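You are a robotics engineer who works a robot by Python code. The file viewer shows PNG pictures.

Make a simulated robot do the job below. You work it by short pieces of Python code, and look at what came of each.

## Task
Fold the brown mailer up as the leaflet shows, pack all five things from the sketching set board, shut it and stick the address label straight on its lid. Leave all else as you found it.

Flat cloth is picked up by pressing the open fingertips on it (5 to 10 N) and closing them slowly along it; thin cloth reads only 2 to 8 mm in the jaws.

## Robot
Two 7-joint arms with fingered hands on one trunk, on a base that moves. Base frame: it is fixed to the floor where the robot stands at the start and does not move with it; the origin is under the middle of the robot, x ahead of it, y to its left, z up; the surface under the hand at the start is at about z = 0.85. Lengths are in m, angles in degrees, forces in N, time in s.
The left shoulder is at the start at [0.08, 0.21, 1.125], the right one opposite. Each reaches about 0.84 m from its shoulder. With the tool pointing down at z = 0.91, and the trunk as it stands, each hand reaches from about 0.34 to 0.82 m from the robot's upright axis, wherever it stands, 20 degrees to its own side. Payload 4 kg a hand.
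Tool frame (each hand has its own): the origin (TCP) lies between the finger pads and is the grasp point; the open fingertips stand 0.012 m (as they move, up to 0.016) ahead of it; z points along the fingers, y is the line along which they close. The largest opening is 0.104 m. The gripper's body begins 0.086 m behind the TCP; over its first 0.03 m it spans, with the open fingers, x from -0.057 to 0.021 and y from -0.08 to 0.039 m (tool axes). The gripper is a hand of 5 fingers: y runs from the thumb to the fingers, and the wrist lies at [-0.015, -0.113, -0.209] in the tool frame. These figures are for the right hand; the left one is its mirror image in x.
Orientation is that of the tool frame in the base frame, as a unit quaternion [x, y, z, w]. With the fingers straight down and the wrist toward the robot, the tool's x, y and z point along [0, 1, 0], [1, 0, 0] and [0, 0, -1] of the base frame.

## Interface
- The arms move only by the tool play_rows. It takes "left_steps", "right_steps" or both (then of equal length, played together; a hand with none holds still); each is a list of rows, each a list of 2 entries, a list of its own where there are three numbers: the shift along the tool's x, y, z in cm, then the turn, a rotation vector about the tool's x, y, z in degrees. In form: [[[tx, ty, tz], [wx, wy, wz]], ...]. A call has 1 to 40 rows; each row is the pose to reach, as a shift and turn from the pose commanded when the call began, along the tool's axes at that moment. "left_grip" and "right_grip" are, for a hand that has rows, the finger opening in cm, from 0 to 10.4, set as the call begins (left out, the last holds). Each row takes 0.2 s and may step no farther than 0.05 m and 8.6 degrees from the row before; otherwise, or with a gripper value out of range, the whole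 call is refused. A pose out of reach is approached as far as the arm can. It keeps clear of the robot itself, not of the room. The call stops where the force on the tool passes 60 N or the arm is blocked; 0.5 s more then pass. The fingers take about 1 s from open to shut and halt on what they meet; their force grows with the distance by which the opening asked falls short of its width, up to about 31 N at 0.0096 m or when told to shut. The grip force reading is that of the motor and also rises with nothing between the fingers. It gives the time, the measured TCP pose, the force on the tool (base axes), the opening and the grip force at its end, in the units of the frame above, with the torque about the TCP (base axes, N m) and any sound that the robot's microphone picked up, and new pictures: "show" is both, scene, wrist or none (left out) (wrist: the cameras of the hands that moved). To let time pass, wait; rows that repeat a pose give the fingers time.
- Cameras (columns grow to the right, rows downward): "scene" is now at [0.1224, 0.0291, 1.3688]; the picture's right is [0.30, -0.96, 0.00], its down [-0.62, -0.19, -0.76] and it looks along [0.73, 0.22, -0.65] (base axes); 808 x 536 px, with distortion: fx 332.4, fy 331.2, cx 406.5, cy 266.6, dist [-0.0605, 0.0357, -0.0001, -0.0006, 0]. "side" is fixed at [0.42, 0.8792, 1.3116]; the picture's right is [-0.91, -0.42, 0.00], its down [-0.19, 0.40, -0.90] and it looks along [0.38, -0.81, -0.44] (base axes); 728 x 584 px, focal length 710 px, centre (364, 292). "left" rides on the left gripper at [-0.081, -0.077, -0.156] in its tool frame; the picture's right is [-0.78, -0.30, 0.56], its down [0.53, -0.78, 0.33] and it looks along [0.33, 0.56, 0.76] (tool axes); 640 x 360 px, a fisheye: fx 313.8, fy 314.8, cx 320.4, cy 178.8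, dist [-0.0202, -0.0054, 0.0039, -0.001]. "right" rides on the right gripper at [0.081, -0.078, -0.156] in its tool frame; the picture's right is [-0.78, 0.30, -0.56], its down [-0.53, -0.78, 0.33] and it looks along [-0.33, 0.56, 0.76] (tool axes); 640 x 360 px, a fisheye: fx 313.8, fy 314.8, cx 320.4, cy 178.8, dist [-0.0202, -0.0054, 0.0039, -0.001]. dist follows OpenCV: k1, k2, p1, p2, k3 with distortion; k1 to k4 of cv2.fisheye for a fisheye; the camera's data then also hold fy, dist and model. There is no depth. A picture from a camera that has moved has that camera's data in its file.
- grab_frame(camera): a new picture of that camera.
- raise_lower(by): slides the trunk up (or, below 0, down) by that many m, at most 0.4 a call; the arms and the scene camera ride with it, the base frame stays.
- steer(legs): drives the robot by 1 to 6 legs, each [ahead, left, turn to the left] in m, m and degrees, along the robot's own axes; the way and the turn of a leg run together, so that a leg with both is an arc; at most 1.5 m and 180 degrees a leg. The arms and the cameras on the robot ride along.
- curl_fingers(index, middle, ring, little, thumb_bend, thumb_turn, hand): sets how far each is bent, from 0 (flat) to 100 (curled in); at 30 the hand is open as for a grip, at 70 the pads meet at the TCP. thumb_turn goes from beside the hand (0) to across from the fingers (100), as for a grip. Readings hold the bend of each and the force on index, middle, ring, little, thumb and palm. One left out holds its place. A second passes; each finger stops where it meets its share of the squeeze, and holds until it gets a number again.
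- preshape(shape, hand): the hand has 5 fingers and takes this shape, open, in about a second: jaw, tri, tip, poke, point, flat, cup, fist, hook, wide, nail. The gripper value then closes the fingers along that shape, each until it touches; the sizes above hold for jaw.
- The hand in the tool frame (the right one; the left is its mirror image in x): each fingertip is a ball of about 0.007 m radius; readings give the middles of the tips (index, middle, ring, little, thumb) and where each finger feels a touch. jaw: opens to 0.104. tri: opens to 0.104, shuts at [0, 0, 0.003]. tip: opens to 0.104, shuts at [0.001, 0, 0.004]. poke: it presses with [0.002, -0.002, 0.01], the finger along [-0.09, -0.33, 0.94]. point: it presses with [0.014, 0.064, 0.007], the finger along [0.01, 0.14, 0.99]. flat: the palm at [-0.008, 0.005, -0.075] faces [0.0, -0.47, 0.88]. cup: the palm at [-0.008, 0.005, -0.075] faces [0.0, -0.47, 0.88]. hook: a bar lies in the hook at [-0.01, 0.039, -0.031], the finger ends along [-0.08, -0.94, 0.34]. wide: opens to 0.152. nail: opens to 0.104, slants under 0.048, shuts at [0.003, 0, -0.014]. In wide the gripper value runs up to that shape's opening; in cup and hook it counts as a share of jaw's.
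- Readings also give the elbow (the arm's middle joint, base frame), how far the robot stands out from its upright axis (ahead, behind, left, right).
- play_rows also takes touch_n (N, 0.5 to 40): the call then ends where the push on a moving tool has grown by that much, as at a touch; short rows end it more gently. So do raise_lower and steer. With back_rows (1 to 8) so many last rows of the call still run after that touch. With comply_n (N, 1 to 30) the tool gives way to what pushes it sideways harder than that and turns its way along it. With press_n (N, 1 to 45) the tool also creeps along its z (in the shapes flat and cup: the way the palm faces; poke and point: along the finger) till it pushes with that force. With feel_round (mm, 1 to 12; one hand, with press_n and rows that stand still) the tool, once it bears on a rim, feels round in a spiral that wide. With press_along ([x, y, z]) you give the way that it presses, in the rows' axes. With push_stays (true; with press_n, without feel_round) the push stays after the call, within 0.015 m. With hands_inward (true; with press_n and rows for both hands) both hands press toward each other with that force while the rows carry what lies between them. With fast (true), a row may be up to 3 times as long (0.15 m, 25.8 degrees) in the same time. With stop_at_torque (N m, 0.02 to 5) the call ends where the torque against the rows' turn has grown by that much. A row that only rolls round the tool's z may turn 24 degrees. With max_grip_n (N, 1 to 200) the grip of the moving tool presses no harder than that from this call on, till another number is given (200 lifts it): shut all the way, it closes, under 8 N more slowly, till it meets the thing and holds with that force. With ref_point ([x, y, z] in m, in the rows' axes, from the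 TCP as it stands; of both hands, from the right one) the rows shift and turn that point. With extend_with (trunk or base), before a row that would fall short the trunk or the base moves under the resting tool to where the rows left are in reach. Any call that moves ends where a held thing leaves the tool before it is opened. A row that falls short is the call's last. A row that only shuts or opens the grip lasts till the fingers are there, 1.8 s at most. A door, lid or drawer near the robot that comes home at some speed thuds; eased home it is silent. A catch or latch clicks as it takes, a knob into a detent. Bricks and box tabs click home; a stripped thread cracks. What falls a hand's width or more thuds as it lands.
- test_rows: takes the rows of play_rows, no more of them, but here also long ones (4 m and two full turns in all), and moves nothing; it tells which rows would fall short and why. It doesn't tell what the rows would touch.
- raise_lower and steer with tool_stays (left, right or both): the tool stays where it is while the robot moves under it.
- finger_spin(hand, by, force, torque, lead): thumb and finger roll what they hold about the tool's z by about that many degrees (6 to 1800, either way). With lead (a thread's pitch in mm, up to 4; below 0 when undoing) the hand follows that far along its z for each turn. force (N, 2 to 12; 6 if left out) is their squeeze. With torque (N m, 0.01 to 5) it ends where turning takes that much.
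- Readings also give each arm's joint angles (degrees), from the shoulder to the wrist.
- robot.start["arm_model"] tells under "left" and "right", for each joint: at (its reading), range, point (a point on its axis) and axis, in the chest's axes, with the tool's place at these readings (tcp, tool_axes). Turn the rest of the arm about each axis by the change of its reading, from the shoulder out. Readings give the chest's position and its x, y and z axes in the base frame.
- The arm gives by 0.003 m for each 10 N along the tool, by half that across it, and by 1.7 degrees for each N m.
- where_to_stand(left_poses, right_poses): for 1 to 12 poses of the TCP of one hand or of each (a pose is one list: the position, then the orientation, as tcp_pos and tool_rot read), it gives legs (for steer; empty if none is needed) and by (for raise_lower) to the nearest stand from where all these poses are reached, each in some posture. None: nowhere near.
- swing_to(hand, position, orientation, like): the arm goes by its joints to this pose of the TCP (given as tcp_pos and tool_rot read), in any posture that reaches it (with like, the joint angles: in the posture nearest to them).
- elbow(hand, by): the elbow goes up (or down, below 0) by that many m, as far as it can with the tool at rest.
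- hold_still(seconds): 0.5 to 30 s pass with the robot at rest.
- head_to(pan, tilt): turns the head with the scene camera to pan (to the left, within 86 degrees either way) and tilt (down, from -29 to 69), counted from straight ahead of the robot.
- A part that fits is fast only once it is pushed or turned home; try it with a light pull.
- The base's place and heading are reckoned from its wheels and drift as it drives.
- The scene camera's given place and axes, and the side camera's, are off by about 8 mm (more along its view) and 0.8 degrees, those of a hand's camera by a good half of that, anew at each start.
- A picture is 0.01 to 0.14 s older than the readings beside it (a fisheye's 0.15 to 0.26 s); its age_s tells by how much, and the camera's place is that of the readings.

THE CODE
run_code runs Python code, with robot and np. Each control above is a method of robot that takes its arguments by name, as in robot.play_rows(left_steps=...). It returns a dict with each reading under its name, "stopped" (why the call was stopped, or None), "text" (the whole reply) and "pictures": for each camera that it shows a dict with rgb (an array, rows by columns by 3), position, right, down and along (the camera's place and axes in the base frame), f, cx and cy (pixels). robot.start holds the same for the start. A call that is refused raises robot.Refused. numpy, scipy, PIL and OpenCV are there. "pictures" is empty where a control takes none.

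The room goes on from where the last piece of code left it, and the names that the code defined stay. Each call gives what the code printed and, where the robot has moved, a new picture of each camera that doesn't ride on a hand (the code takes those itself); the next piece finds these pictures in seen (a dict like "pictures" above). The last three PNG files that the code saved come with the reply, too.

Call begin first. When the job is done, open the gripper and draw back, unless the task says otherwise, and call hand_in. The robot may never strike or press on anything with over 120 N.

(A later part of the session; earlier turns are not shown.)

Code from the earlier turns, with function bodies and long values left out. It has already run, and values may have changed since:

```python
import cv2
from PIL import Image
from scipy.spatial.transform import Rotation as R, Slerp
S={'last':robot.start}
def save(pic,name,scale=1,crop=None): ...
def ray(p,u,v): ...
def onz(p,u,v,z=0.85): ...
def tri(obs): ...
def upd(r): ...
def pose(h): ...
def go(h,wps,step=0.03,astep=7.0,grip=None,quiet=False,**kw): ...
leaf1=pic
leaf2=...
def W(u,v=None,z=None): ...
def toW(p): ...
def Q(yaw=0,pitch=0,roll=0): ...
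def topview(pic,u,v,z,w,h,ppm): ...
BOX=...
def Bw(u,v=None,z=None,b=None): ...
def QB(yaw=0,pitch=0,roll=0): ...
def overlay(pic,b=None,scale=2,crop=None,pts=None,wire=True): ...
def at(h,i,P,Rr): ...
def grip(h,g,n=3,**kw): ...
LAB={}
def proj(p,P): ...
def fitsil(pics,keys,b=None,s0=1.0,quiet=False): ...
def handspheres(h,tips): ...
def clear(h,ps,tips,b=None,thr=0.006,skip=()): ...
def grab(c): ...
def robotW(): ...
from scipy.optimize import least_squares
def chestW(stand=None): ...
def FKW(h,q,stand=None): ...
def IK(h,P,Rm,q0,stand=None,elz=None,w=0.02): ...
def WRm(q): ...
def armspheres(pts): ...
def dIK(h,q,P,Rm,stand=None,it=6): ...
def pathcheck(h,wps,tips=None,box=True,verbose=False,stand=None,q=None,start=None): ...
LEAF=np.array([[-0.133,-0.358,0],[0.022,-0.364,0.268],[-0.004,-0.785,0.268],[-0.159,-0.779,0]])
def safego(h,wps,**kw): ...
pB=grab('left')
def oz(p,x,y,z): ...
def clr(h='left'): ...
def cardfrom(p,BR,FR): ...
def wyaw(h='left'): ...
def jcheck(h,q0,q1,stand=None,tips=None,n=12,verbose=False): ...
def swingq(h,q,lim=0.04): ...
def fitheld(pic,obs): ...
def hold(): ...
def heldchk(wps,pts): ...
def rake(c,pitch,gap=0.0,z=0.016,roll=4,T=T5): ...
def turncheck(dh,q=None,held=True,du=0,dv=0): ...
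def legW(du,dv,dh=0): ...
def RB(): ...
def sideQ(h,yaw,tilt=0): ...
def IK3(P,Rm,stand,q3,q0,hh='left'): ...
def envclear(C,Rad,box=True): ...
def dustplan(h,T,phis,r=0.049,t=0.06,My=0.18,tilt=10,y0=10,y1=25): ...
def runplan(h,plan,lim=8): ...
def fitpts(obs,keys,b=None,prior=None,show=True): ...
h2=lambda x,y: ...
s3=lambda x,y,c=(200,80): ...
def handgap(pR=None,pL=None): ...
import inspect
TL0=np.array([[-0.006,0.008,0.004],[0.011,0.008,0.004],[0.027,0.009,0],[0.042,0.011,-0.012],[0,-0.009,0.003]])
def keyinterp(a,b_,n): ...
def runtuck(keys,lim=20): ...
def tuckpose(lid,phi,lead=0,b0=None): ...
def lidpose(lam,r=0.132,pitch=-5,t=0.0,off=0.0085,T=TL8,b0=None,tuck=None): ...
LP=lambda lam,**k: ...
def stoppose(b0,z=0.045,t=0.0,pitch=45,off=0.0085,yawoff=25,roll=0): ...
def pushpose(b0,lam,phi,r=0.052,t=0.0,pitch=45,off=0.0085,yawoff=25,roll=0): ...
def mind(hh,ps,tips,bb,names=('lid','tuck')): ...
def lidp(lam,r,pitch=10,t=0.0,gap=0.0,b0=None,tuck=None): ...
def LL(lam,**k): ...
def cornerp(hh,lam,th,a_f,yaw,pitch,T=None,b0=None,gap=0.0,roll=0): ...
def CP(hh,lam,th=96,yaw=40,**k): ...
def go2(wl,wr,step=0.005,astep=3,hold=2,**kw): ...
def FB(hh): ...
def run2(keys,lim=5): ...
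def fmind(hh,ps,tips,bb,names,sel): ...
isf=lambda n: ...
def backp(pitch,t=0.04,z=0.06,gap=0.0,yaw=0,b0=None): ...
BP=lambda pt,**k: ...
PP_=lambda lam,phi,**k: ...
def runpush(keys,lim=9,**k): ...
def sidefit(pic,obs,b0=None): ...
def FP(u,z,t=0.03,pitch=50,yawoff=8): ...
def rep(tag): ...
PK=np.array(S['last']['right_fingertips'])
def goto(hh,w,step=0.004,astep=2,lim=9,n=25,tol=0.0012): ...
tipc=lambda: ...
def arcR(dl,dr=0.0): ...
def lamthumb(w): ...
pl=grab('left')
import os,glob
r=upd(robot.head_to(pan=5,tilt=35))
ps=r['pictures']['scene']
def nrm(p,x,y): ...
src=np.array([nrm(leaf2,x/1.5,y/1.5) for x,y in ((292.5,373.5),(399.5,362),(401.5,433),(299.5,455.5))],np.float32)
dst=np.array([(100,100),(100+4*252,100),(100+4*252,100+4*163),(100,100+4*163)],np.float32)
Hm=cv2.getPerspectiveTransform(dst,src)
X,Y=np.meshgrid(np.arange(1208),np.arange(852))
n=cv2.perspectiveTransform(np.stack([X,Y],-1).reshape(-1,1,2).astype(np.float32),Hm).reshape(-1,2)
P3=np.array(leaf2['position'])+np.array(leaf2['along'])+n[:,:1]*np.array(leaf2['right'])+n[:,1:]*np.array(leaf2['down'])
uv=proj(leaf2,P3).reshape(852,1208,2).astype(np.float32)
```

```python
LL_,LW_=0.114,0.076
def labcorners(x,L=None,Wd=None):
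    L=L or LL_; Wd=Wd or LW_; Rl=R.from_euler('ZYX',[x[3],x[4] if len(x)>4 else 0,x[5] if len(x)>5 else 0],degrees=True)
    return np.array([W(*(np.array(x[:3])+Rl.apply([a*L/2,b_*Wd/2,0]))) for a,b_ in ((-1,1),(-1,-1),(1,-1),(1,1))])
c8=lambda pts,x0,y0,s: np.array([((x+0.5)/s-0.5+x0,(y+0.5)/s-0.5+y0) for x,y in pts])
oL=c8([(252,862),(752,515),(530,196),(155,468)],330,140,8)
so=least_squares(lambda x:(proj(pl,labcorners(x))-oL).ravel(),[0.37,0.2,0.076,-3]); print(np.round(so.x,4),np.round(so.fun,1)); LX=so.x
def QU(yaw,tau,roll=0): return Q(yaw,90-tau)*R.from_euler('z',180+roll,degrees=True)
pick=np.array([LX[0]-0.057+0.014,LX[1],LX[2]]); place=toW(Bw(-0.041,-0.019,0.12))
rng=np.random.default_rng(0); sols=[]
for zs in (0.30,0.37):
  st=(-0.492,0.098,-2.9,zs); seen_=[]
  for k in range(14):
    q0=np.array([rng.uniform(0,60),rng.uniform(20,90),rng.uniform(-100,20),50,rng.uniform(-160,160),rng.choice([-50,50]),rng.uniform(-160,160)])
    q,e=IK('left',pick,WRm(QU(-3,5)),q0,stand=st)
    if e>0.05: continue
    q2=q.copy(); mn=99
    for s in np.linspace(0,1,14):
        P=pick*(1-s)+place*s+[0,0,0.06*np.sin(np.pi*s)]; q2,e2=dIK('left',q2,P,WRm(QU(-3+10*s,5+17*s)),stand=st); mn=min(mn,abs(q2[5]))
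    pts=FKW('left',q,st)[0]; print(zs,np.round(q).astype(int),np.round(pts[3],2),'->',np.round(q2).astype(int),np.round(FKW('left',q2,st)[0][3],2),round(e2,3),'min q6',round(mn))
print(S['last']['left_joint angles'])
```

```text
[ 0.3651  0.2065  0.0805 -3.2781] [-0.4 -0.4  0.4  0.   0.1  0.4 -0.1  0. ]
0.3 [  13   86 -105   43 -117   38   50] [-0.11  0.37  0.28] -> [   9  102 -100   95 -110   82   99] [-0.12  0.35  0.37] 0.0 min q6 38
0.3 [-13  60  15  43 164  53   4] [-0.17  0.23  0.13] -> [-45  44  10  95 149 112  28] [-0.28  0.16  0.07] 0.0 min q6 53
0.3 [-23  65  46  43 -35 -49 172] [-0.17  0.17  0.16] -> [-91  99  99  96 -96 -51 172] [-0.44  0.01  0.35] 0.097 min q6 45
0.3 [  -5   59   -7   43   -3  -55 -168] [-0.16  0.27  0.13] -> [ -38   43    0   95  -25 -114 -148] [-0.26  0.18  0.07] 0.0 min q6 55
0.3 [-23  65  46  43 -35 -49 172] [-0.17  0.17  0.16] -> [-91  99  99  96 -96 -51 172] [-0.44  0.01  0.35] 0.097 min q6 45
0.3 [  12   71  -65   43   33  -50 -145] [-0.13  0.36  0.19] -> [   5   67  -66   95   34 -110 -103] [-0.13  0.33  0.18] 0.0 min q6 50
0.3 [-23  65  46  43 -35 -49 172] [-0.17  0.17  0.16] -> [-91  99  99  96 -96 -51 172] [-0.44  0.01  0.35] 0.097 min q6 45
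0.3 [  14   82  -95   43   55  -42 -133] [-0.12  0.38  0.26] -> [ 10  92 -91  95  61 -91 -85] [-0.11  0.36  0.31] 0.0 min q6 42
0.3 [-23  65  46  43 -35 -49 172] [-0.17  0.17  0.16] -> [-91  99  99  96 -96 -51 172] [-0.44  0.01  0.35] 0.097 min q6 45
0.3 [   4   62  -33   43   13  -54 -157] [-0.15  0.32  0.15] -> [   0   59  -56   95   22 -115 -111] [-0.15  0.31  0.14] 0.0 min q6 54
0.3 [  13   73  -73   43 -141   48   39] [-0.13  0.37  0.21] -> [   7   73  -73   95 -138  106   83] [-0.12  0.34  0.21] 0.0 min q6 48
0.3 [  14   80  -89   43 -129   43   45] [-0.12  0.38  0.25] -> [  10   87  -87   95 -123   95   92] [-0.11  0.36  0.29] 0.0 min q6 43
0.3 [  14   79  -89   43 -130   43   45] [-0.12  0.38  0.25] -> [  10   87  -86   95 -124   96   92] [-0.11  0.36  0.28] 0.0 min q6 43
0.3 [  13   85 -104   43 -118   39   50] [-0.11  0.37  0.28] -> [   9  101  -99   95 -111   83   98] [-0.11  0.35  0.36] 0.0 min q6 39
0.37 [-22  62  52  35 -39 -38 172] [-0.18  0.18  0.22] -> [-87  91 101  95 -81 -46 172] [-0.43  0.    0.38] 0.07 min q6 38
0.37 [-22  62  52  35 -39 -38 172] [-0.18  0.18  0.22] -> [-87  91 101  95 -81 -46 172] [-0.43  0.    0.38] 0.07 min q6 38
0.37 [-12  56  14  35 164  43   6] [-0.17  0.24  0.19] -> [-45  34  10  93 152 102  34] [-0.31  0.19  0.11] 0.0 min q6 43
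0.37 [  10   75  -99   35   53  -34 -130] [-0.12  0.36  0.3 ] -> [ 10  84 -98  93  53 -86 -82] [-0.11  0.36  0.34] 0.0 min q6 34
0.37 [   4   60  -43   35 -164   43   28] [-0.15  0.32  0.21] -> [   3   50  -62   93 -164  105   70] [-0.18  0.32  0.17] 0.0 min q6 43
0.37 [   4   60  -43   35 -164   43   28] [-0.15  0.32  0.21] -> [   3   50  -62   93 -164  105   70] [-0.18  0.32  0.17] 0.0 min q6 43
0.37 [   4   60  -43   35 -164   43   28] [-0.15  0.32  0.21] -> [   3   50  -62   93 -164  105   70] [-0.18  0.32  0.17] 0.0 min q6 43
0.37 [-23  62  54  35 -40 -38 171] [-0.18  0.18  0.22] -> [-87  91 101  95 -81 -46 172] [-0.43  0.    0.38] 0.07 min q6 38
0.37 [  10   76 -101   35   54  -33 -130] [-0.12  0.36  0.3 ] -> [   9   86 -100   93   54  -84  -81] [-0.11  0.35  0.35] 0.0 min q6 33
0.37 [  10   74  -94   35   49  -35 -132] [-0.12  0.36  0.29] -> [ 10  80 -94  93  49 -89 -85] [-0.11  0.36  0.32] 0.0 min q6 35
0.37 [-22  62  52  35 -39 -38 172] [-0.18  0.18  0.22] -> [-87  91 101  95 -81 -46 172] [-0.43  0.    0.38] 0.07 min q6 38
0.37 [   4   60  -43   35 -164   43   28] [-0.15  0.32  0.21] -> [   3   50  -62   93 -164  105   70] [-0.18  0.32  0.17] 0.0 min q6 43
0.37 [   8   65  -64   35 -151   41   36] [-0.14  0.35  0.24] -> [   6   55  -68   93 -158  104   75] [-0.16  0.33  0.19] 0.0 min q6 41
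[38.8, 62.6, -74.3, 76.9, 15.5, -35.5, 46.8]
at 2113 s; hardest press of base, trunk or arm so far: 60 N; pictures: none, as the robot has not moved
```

```python
ST=(-0.492,0.098,-2.9,0.34)
wL=(Bw(-0.041,-0.019,0.118),QU(BOX['yaw'],22)); qL,e=IK('left',toW(wL[0]),WRm(wL[1]),[10,85,-97,94,55,-88,-83],stand=ST,elz=0.32,w=0.5); print(np.round(qL),e)
NL,CL,RL=handspheres('left',TL0); CL=toW(wL[0]+wL[1].apply(CL)); CA,RA=armspheres(FKW('left',qL,ST)[0]); CL=np.concatenate([CL,CA]); RL=np.concatenate([RL,RA]); NL=NL+['arm']*len(RA)
print(clear('left',wL,TL0,BOX,thr=0.03))
NR,CR0,RR=handspheres('right',PK); res=[]
for yaw in (45,60,75,90):
  for pt in (10,25,40):
    for ro in (-25,0,25):
        w=at('right',PK[0],Bw(0.045,-0.03,0.085),QB(yaw,pt,ro)); CR=toW(w[0]+w[1].apply(CR0))
        D=np.linalg.norm(CR[:,None]-CL[None],axis=2)-RR[:,None]-RL[None]; i,j=np.unravel_index(D.argmin(),D.shape)
        low=fmind('right',w,PK,BOX,('lid','tR'),lambda n:n!='index3' and n!='index2')[0]
        q,e=IK('right',toW(w[0]),WRm(w[1]),[30,60,-50,60,90,-55,-45],stand=ST,elz=0.25,w=0.2); d=envclear(*armspheres(FKW('right',q,ST)[0]),box=False)
        if e<0.3: res.append((round(D.min(),3),yaw,pt,ro,NR[i],NL[j],low,np.round(q).astype(int).tolist(),round(d['leaf'],3)))
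for x in sorted(res,reverse=True)[:14]: print(x)
```

```text
[ 10.  86. -94.  95.  55. -89. -84.] 9.695321767644316e-08
['front/middle1:14', 'lid/middle2:19', 'tuck/middle2:19']
(np.float64(0.073), 75, 40, 25, 'thumb2', 'ring3', 0.0116, [5, 72, -87, 12, 164, -80, -80], np.float64(0.158))
(np.float64(0.072), 60, 10, 25, 'thumb2', 'thumb3', 0.0239, [3, 75, -55, 22, 104, -78, -50], np.float64(0.186))
(np.float64(0.067), 60, 25, 25, 'thumb1', 'ring3', 0.0201, [16, 73, -82, 38, 139, -60, -57], np.float64(0.138))
(np.float64(0.064), 90, 25, 0, 'index1', 'thumb3', 0.0219, [-1, 75, -44, 11, 104, -88, -96], np.float64(0.196))
(np.float64(0.063), 75, 40, 0, 'index1', 'thumb3', 0.0144, [19, 72, -92, 39, 163, -61, -100], np.float64(0.126))
(np.float64(0.063), 45, 10, 25, 'thumb1', 'ring3', 0.0241, [16, 73, -75, 46, 112, -57, -29], np.float64(0.146))
(np.float64(0.062), 90, 10, 0, 'index1', 'thumb3', 0.0274, [-4, 76, -35, 20, 81, -88, -85], np.float64(0.216))
(np.float64(0.062), 75, 25, 0, 'thumb3', 'thumb3', 0.022, [17, 73, -79, 43, 131, -61, -79], np.float64(0.142))
(np.float64(0.061), 60, 40, 25, 'thumb1', 'ring3', 0.012, [24, 70, -92, 46, 164, -49, -75], np.float64(0.117))
(np.float64(0.056), 75, 10, 0, 'cam', 'palm', 0.0275, [10, 74, -66, 42, 103, -69, -64], np.float64(0.161))
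(np.float64(0.047), 90, 40, -25, 'index1', 'thumb3', 0.0129, [14, 72, -89, 29, 162, -75, -128], np.float64(0.136))
(np.float64(0.045), 45, 25, 25, 'cam', 'palm', 0.0203, [26, 72, -90, 59, 133, -36, -41], np.float64(0.127))
(np.float64(0.04), 60, 40, 0, 'cam', 'palm', 0.0148, [29, 71, -96, 60, 164, -35, -96], np.float64(0.118))
(np.float64(0.039), 90, 25, -25, 'index1', 'thumb3', 0.0195, [20, 73, -82, 48, 137, -60, -110], np.float64(0.135))
at 2113 s; hardest press of base, trunk or arm so far: 60 N; pictures: none, as the robot has not moved
```

```python
safego('left',[(W(0.10,0.24,0.26),Q(-8,32))],lim=0.04,step=0.025)
safego('right',[(W(-0.07,-0.03,0.23),Q(12,30))],lim=0.04,step=0.02)
print(robotW())
r=upd(robot.steer(legs=[[0.037,0,0]])); print(r['stopped'],robotW())
r=upd(robot.raise_lower(by=-0.03)); print(r['stopped'],chestW()[0]); clr('left'); clr('right')
r=upd(robot.head_to(pan=3,tilt=45)); ps=r['pictures']['scene']; pr=grab('right'); pl=grab('left')
b=dict(BOX); fitsil([ps,pr,pl],['u','v','yaw'],b)
Image.fromarray(overlay(ps,b=b,scale=4,crop=(300,170,520,370),pts=labcorners(LX))).save('sc.png')
r=upd(robot.preshape(shape='tri',hand='left')); r=grip('left',2.5,n=8); print(r['left_fingertips'],r['left_bend'])
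```

```text
path {'box': [0.155, 0.088]} err 0.0 q [47, 69, -71, 103, 25, -61, 48] el [-0.26  0.51  0.26]
 at [0.0987 0.2404 0.26  ] [47, 69, -71, 104, 24, -62, 48]  
path {} err 0.0 q [56, 88, -94, 133, 21, -64, 79] el [-0.33 -0.38  0.36]
 at [-0.0701 -0.0307  0.2303] [57, 86, -96, 133, 18, -64, 80]  
[-0.5295  0.1038 -2.8959]
None [-0.4928  0.0966 -3.0959]
None [-0.4942  0.0995  0.3503]
arm clear {} [48, 68, -72, 104, 22, -61, 48]
arm clear {} [57, 86, -97, 133, 17, -63, 81]
sil {'u': 0.067, 'v': 0.1155, 'yaw': 7.2}
[[-0.0084, 0.0192, 0.0039], [0.009, 0.02, 0.0033], [0.0252, -0.0068, -0.0553], [0.0365, -0.0094, -0.0621], [-0.0006, -0.0201, 0.0027]] [61.0, 60.0, 95.0, 96.0, 60.0, 100.0]
at 2124 s; hardest press of base, trunk or arm so far: 60 N; pictures: scene, side, sc.png
```

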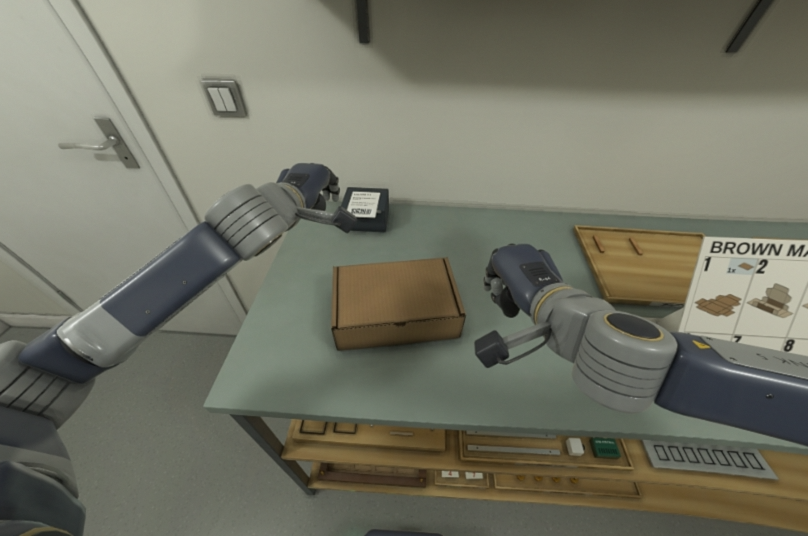

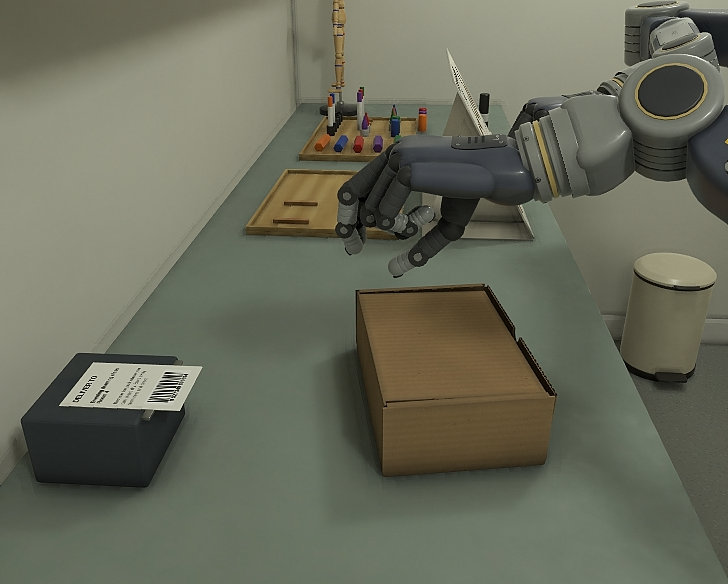

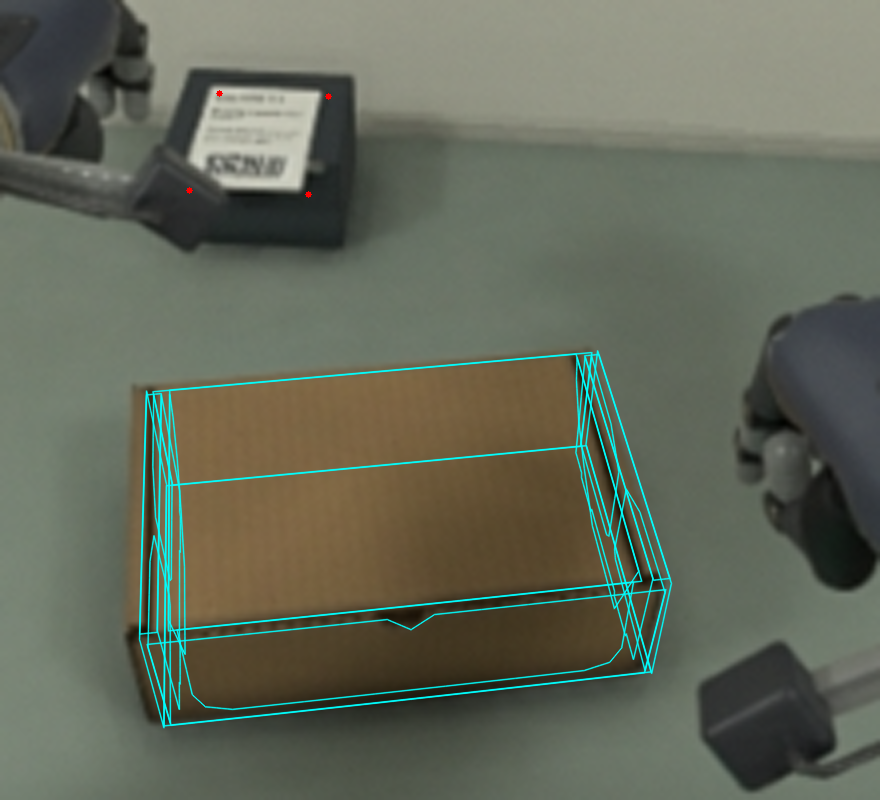

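```python
BOX.update(b)
wR=at('right',PK[0],Bw(0.04,-0.135,0.18),QB(56,22,10))
qs,e=IK('right',toW(wR[0]),WRm(wR[1]),[30,72,-70,65,115,-55,-50],elz=0.30,w=0.5); print(np.round(qs),e,np.round(FKW('right',qs)[0][3],2))
c,zm=jcheck('right',S['last']['right_joint angles'],qs,verbose=True)
m,q,e=pathcheck('right',[at('right',PK[0],Bw(0.045,-0.03,0.085),QB(56,22,10))],q=qs,start=wR,box=False)
if c>0.05: swingq('right',qs); clr('right')
wU=(W(0.17,0.22,0.21),QU(-3,12)); qu,e=IK('left',toW(wU[0]),WRm(wU[1]),[11,76,-95,70,52,-60,-120],elz=0.32,w=0.5); print(np.round(qu),e,np.round(FKW('left',qu)[0][3],2))
c,zm=jcheck('left',S['last']['left_joint angles'],qu,verbose=True); print(handgap(pL=wU))
```

```text
[ 32.  81. -77.  54. 126. -61. -52.] 5.170657940563469e-07 [-0.2 -0.3  0.3]
[-0.035 -0.035  0.2  ]
[-0.014 -0.052  0.174]
[ 0.001 -0.064  0.154]
[ 0.013 -0.072  0.138]
[ 0.023 -0.075  0.126]
[ 0.031 -0.072  0.12 ]
[ 0.041 -0.065  0.119]
[ 0.052 -0.055  0.123]
[ 0.065 -0.043  0.132]
[ 0.082 -0.031  0.146]
[ 0.102 -0.021  0.163]
[ 0.126 -0.014  0.185]
jcheck {'leaf': 0.101, 'box': 0.051} zmin 0.109
path {} err 0.0 q [22, 72, -83, 55, 121, -46, -52] el [-0.18 -0.25  0.25]
jcheck {'leaf': 0.101, 'box': 0.051} zmin 0.109
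t=2127.4 stop=None
 right: tcpW=[ 0.1259 -0.0142  0.1848] F=[ 0.4  0.2 -1.1] w=0.0003 ff=[0.0, 0.0, 0.1, 0.0, 0.1, 0.0] q=[33, 81, -77, 55, 126, -61, -52] elW=[-0.2 -0.3  0.3]
arm clear {} [33, 81, -77, 55, 126, -61, -52]
[  34.   85.  -82.   88.   51.  -74. -124.] 7.112930633379477e-07 [-0.16  0.47  0.32]
[0.134 0.235 0.231]
[0.134 0.24  0.218]
[0.135 0.245 0.21 ]
[0.137 0.25  0.204]
[0.14  0.254 0.201]
[0.144 0.257 0.201]
[0.148 0.257 0.202]
[0.154 0.254 0.205]
[0.159 0.249 0.207]
[0.164 0.241 0.209]
[0.168 0.231 0.21 ]
[0.17 0.22 0.21]
jcheck {'box': 0.09} zmin 0.168
(0.176, 'little1', 'middle1')
at 2127 s; hardest press of base, trunk or arm so far: 60 N; pictures: scene, side
```

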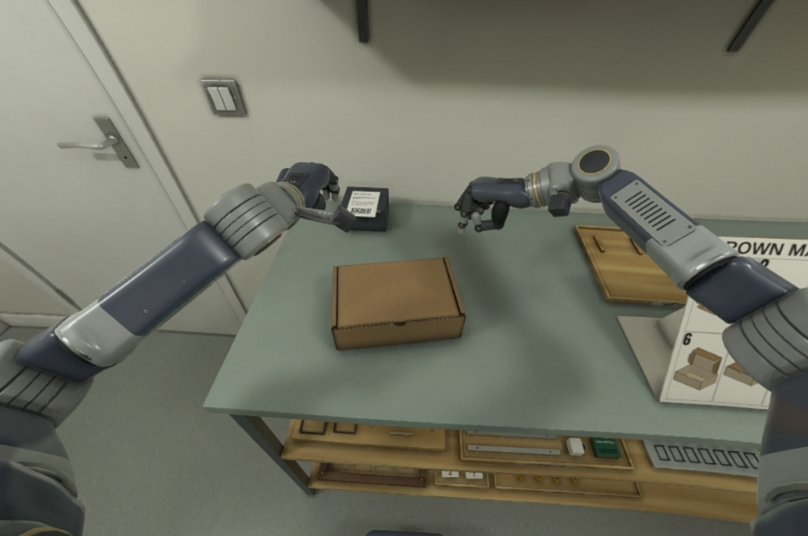

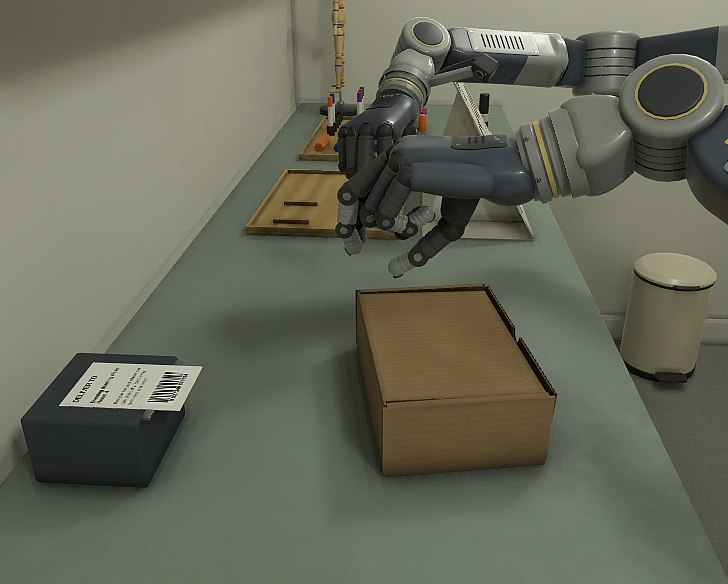

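```python
h='left'; swingq('left',qu); clr('left'); pA=grab('left')
wB=(W(0.245,0.207,0.115),QU(-3,8))
m,q,e=pathcheck('left',[(W(0.245,0.21,0.17),QU(-3,10)),wB,(W(0.325,0.205,0.079),QU(-3,6))],verbose=False)
safego('left',[(W(0.245,0.21,0.17),QU(-3,10)),wB],lim=0.025,step=0.02); r=upd(robot.hold_still(seconds=0.5)); pB=grab('left'); pd=grab('side')
Image.fromarray(overlay(pA,scale=2,wire=False,pts=labcorners(LX))).save('a.png'); Image.fromarray(overlay(pB,scale=2,wire=False,pts=labcorners(LX))).save('b.png')
```

```text
jcheck {'box': 0.09} zmin 0.168
t=2131.4 stop=None
 left: tcpW=[0.1697 0.2203 0.2095] F=[ 0.4 -0.8 -0.1] w=0.0263 ff=[0.0, 0.0, 0.0, 0.1, 0.1, 0.1] q=[34, 84, -81, 89, 50, -75, -124] elW=[-0.16  0.48  0.32]
arm clear {} [34, 84, -81, 89, 50, -75, -124]
path {'box': [0.057, 0.018], 'disp': [0.125, -0.007]} err 0.0 q [10, 74, -84, 35, 46, -39, -138] el [-0.12  0.36  0.26]
path {'box': [0.089, 0.018], 'disp': [0.212, 0.068]} err 0.0 q [25, 75, -87, 67, 40, -56, -126] el [-0.14  0.43  0.27]
NOT MOVED
Traceback (most recent call last):
  File "code312", line 4, in <module>
    safego('left',[(W(0.245,0.21,0.17),QU(-3,10)),wB],lim=0.025,step=0.02); r=upd(robot.hold_still(seconds=0.5)); pB=grab('left'); pd=grab('side')
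    ~~~~~~^^^^^^^^^^^^^^^^^^^^^^^^^^^^^^^^^^^^^^^^^^^^^^^^^^^^^^^^^^^^^^^^
  File "code147", line 4, in safego
    if r is None: raise RuntimeError('path refused')
                  ^^^^^^^^^^^^^^^^^^^^^^^^^^^^^^^^^^
RuntimeError: path refused
at 2131 s; hardest press of base, trunk or arm so far: 60 N; pictures: scene, side
```

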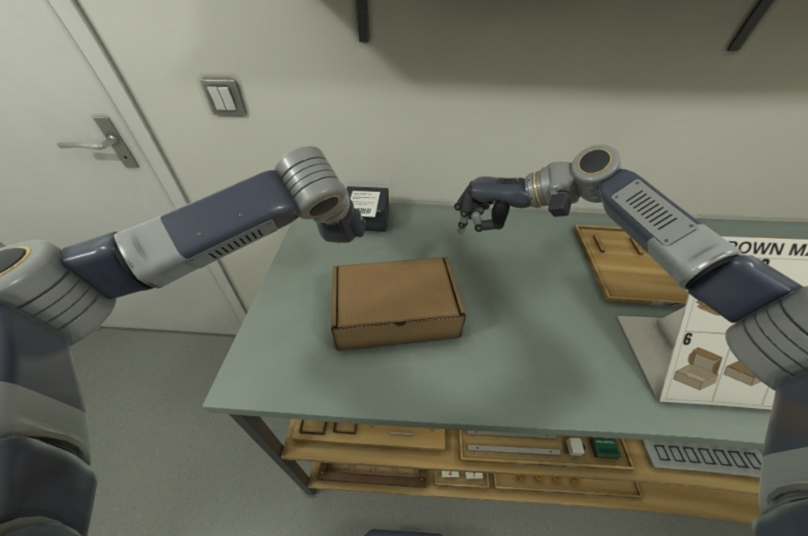

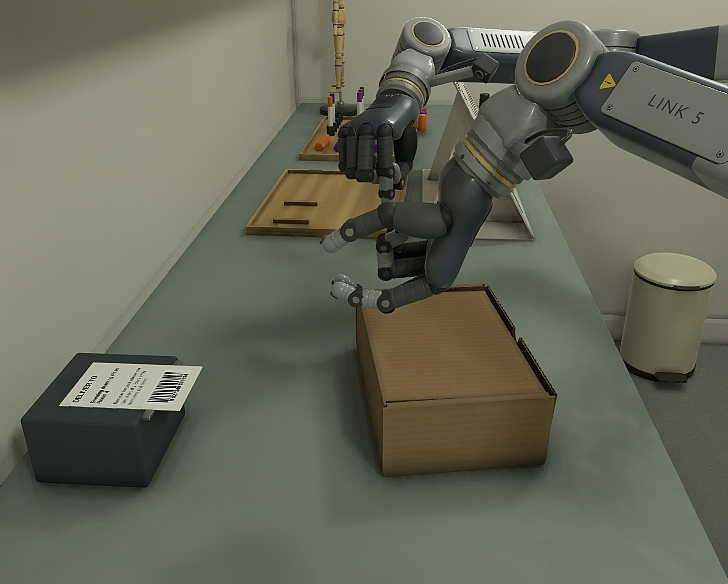

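```python
wB=(W(0.268,0.207,0.122),QU(-3,8))
safego('left',[(W(0.262,0.21,0.17),QU(-3,10)),wB],lim=0.025,step=0.02); r=upd(robot.hold_still(seconds=0.5)); pB=grab('left'); pd=grab('side')
Image.fromarray(overlay(pA,scale=2,wire=False,pts=labcorners(LX))).save('a.png'); Image.fromarray(overlay(pB,scale=2,wire=False,pts=labcorners(LX))).save('b.png')
```

```text
path {'box': [0.095, 0.038], 'disp': [0.196, 0.048]} err 0.0 q [22, 76, -85, 60, 43, -54, -130] el [-0.14  0.41  0.28]
 at [0.2669 0.2058 0.1202] [22, 75, -84, 61, 42, -55, -130]
at 2134 s; hardest press of base, trunk or arm so far: 60 N; pictures: scene, side, a.png, b.png
```

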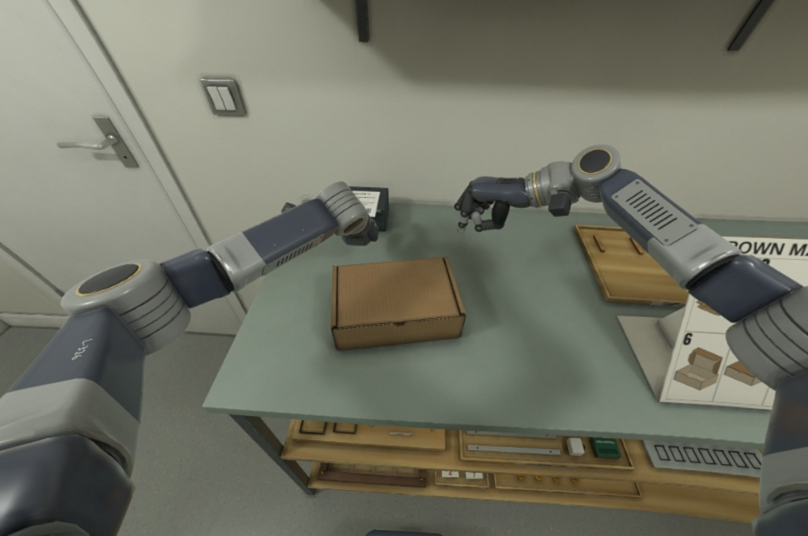

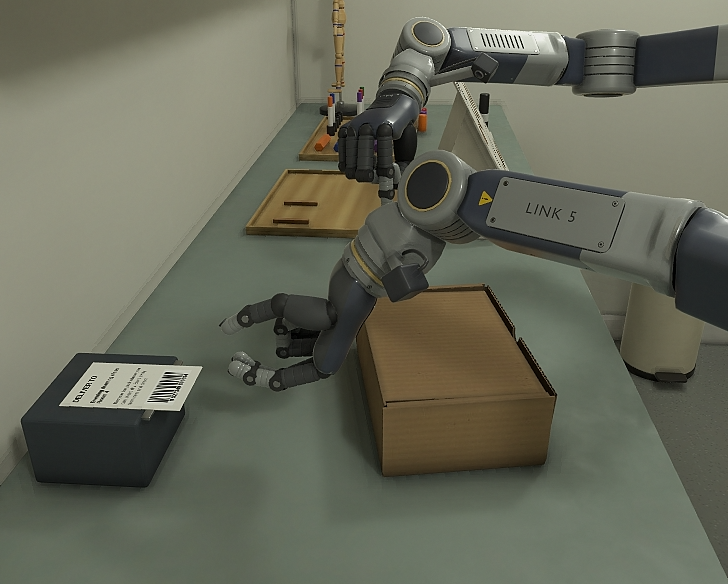

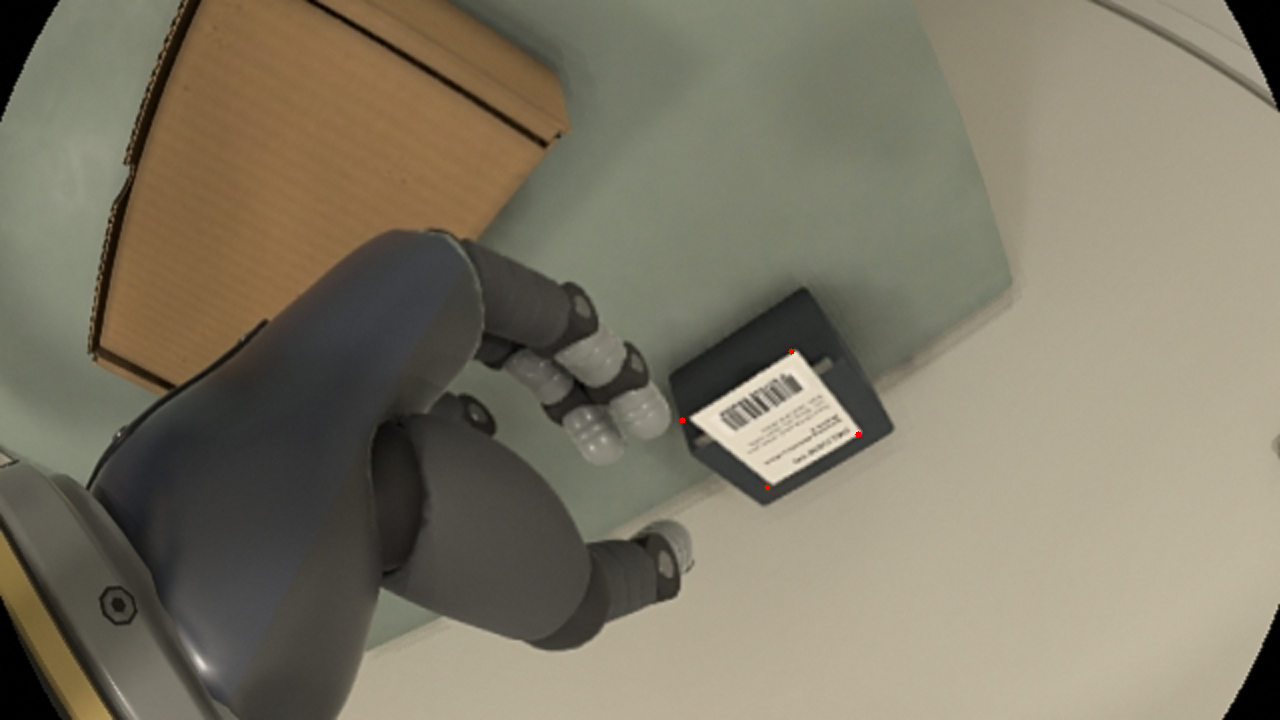

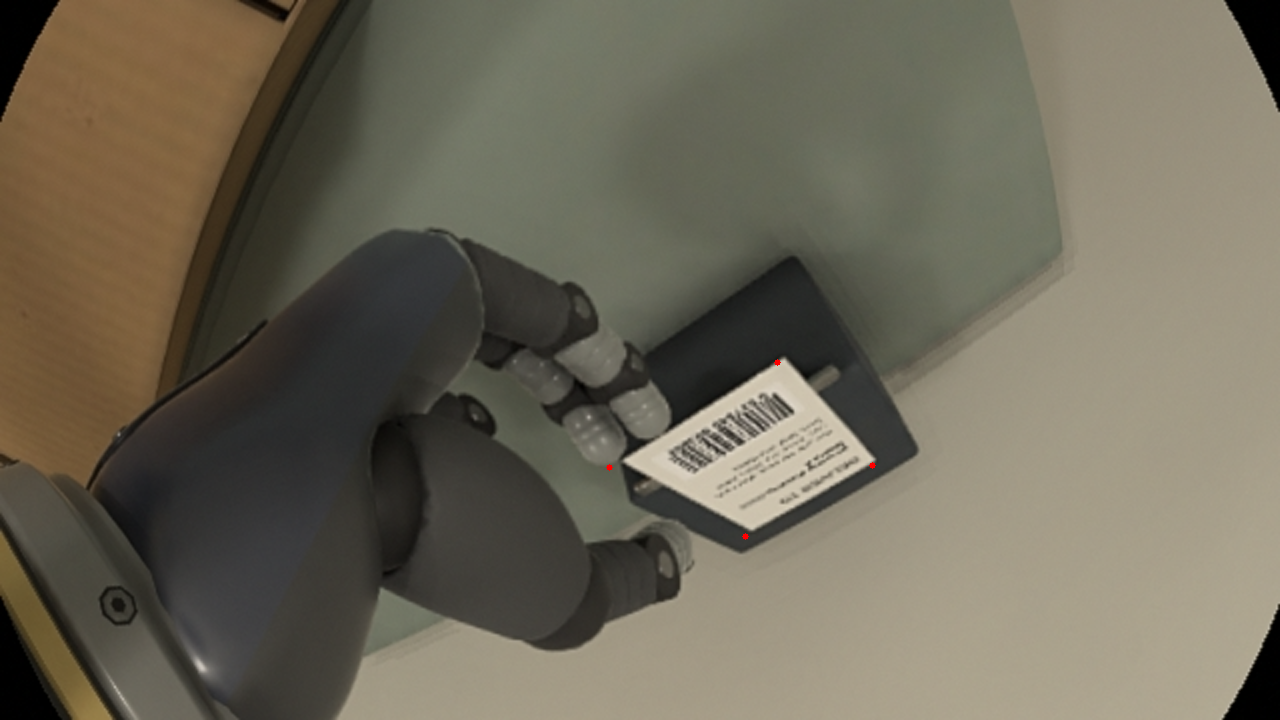

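```python
def labedge(pic,P,ss=4,search=3.0,n=14,skip=()):
    # sub-pixel bright-to-dark edge points along the four predicted sides
    g=cv2.GaussianBlur(pic['rgb'].astype(np.float32).min(2),(0,0),0.6); from scipy.ndimage import map_coordinates
    cen=proj(pic,P.mean(0)[None])[0]; out=[]
    for i in range(4):
        if i in skip: continue
        a,b_=P[i],P[(i+1)%4]
        for s in np.linspace(0.1,0.9,n):
            uv=proj(pic,np.array([a+(b_-a)*s,a+(b_-a)*(s+0.01)])); t=uv[1]-uv[0]; t/=np.linalg.norm(t); nn=np.array([t[1],-t[0]]); nn*=np.sign(nn@(uv[0]-cen))
            ds=np.arange(-search,search+0.01,0.25); v=map_coordinates(g,[(uv[0][1]+ds*nn[1]),(uv[0][0]+ds*nn[0])],order=1); gr=-np.gradient(v); k=gr.argmax()
            if gr[k]>3 and 1<k<len(ds)-2:
                w_=np.maximum(gr[max(0,k-3):k+4]-0.5*gr[k],0); out.append((i,uv[0]+nn*(ds[max(0,k-3):k+4]@w_/w_.sum())))
    return out
def edgeres(pic,P,E):
    r=[]
    for i,uv in E:
        o,d=ray(pic,uv[0],uv[1]); nn=np.cross(P[i]-o,P[(i+1)%4]-o); r.append(d@nn/np.linalg.norm(nn)/np.linalg.norm(d)*pic['f'])
    return np.array(r)
x=np.array([*LX,LL_,LW_]); x[1]+=0.003
for it,srch in enumerate((7,3,2)):
    Es=[labedge(p,labcorners(x[:4],x[4],x[5]),search=srch) for p in (pA,pB)]
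    so=least_squares(lambda x:np.concatenate([edgeres(p,labcorners(x[:4],x[4],x[5]),E) for p,E in zip((pA,pB),Es)]),x,loss='soft_l1',f_scale=0.4,x_scale=[.01,.01,.01,3,.01,.01]); x=so.x; print(np.round(x,4),np.round(np.std(so.fun),2),len(so.fun))
for L,Wd in ((0.114,0.076),(0.116,0.077)):
    s2=least_squares(lambda y:edgeres(pB,labcorners(y,L,Wd),Es[1]),x[:4],loss='soft_l1',f_scale=0.4,x_scale=[.01,.01,.01,3]); print(L,Wd,np.round(s2.x,4),np.round(np.std(s2.fun),2))
T=np.array(S['last']['left_fingertips']); pc,qc=pose('left')
Image.fromarray(overlay(pB,scale=5,crop=(260,110,480,300),wire=False,pts=np.concatenate([labcorners(x[:4],x[4],x[5]),pc+qc.apply(T[[0,1,4]])]))).save('b.png')
Image.fromarray(overlay(pd,scale=4,crop=(10,270,330,500),wire=False,pts=np.concatenate([labcorners(x[:4],x[4],x[5]),pc+qc.apply(T[[0,1,4]])]))).save('sd.png')
```

```text
[ 0.3741  0.2072  0.0746 -3.2194  0.116   0.0769] 0.15 112
[ 0.3742  0.2072  0.0745 -3.1924  0.1161  0.077 ] 0.15 112
[ 0.3743  0.2072  0.0745 -3.2073  0.1161  0.077 ] 0.15 112
0.114 0.076 [ 0.3709  0.2082  0.0764 -3.1538] 0.15
0.116 0.077 [ 0.3744  0.207   0.0744 -3.1561] 0.12
at 2134 s; hardest press of base, trunk or arm so far: 60 N; pictures: b.png, sd.png
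```

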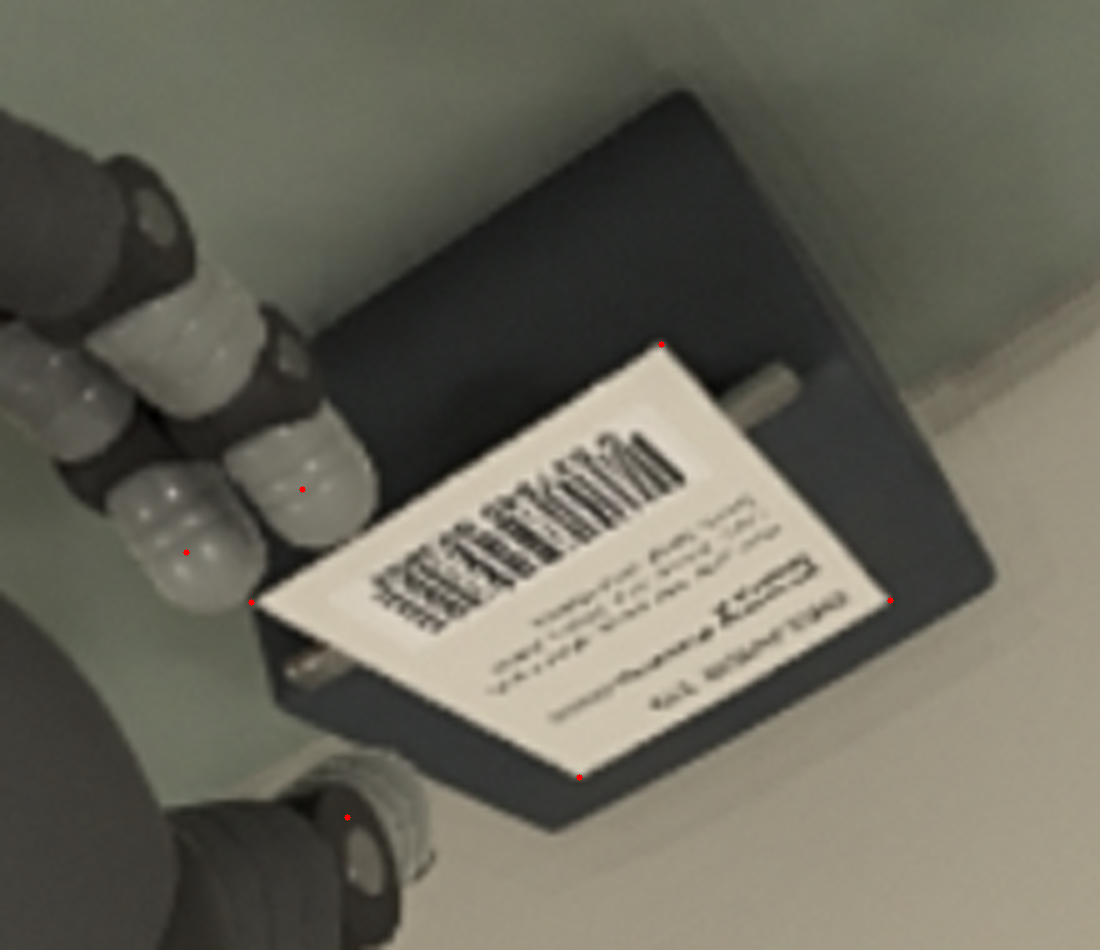

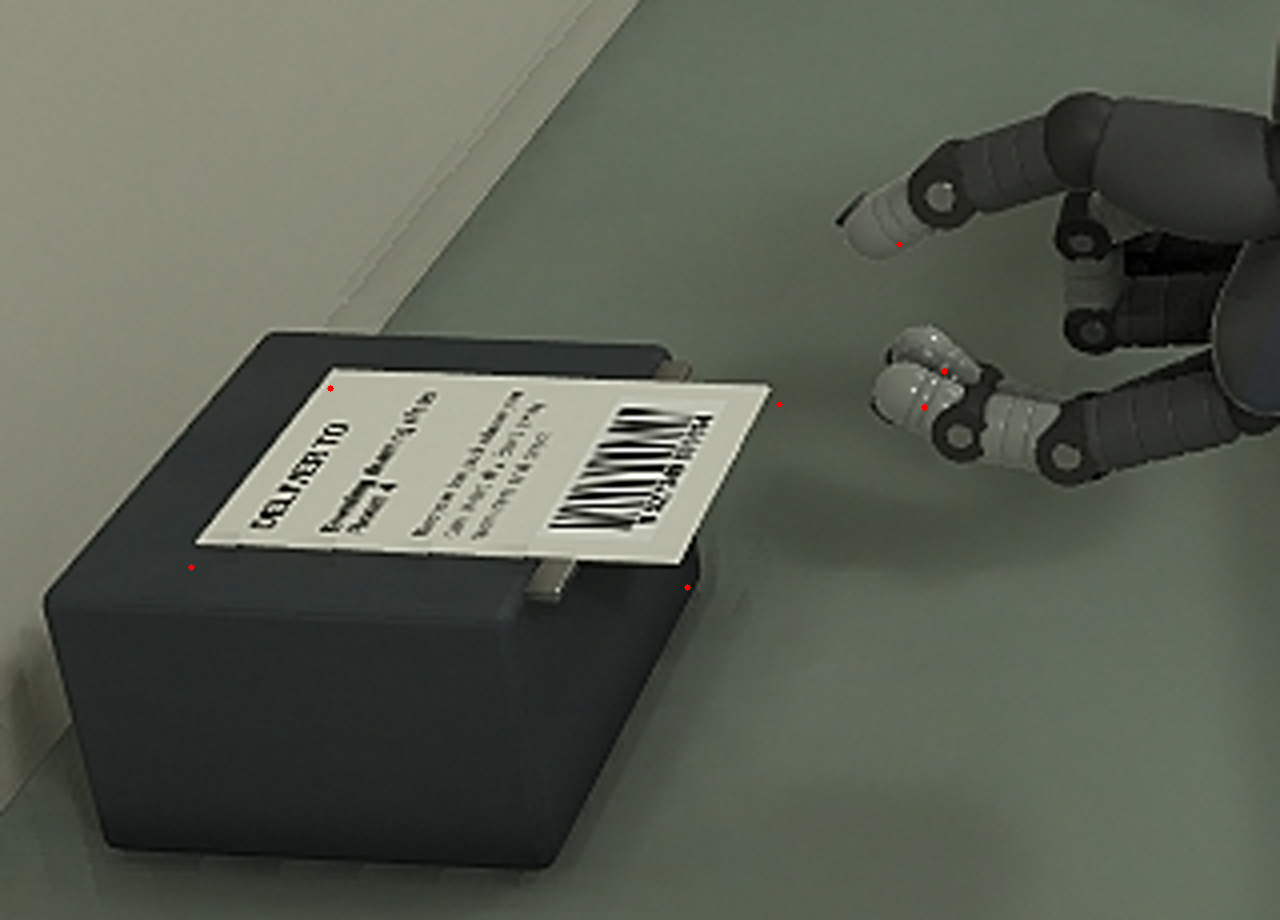

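```python
LL_,LW_=0.1135,0.0755
s2=least_squares(lambda y:edgeres(pB,labcorners(y),Es[1]),x[:4],loss='soft_l1',f_scale=0.4,x_scale=[.01,.01,.01,3]); LX=s2.x; print(LX)
def pickp(depth,dz=0.0,tau=3):
    dl=R.from_euler('z',LX[3],degrees=True).apply([1,0,0]); return at('left',[0,0,0.0035],W(*(LX[:3]+dl*(-LL_/2+depth)+[0,0,dz])),QU(LX[3],tau))
m,q,e=pathcheck('left',[pickp(-0.025),pickp(0.011)])
go('left',[pickp(-0.025)],step=0.012,touch_n=3); go('left',[pickp(-0.012)],step=0.006,quiet=True); r=upd(robot.hold_still(seconds=0.5)); pC=grab('left'); pd=grab('side')
save(pC,'b.png',4,(240,120,480,340)); save(pd,'sd.png',5,(100,310,330,470))
E=labedge(pC,labcorners(LX),search=5,skip=()); s3=least_squares(lambda y:edgeres(pC,labcorners(y),E),LX,loss='cauchy',f_scale=0.4,x_scale=[.01,.01,.01,3]); print(np.round(s3.x,4),len(E))
```

```text
[ 0.3696  0.2087  0.0772 -3.1553]
path {'box': [0.038, 0.028], 'disp': [0.128, -0.007]} err 0.0 q [13, 72, -85, 40, 39, -38, -133] el [-0.13  0.37  0.25]
t=2137.2 stop=None
 left: tcpW=[0.2853 0.214  0.08  ] F=[ 0.3 -0.2 -0.5] w=0.0263 ff=[0.0, 0.0, 0.0, 0.1, 0.1, 0.0] q=[21, 70, -86, 55, 32, -44, -125] elW=[-0.15  0.41  0.25]
[ 0.3694  0.2088  0.0772 -3.3766] 49
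at 2139 s; hardest press of base, trunk or arm so far: 60 N; pictures: scene, side, b.png, sd.png
```

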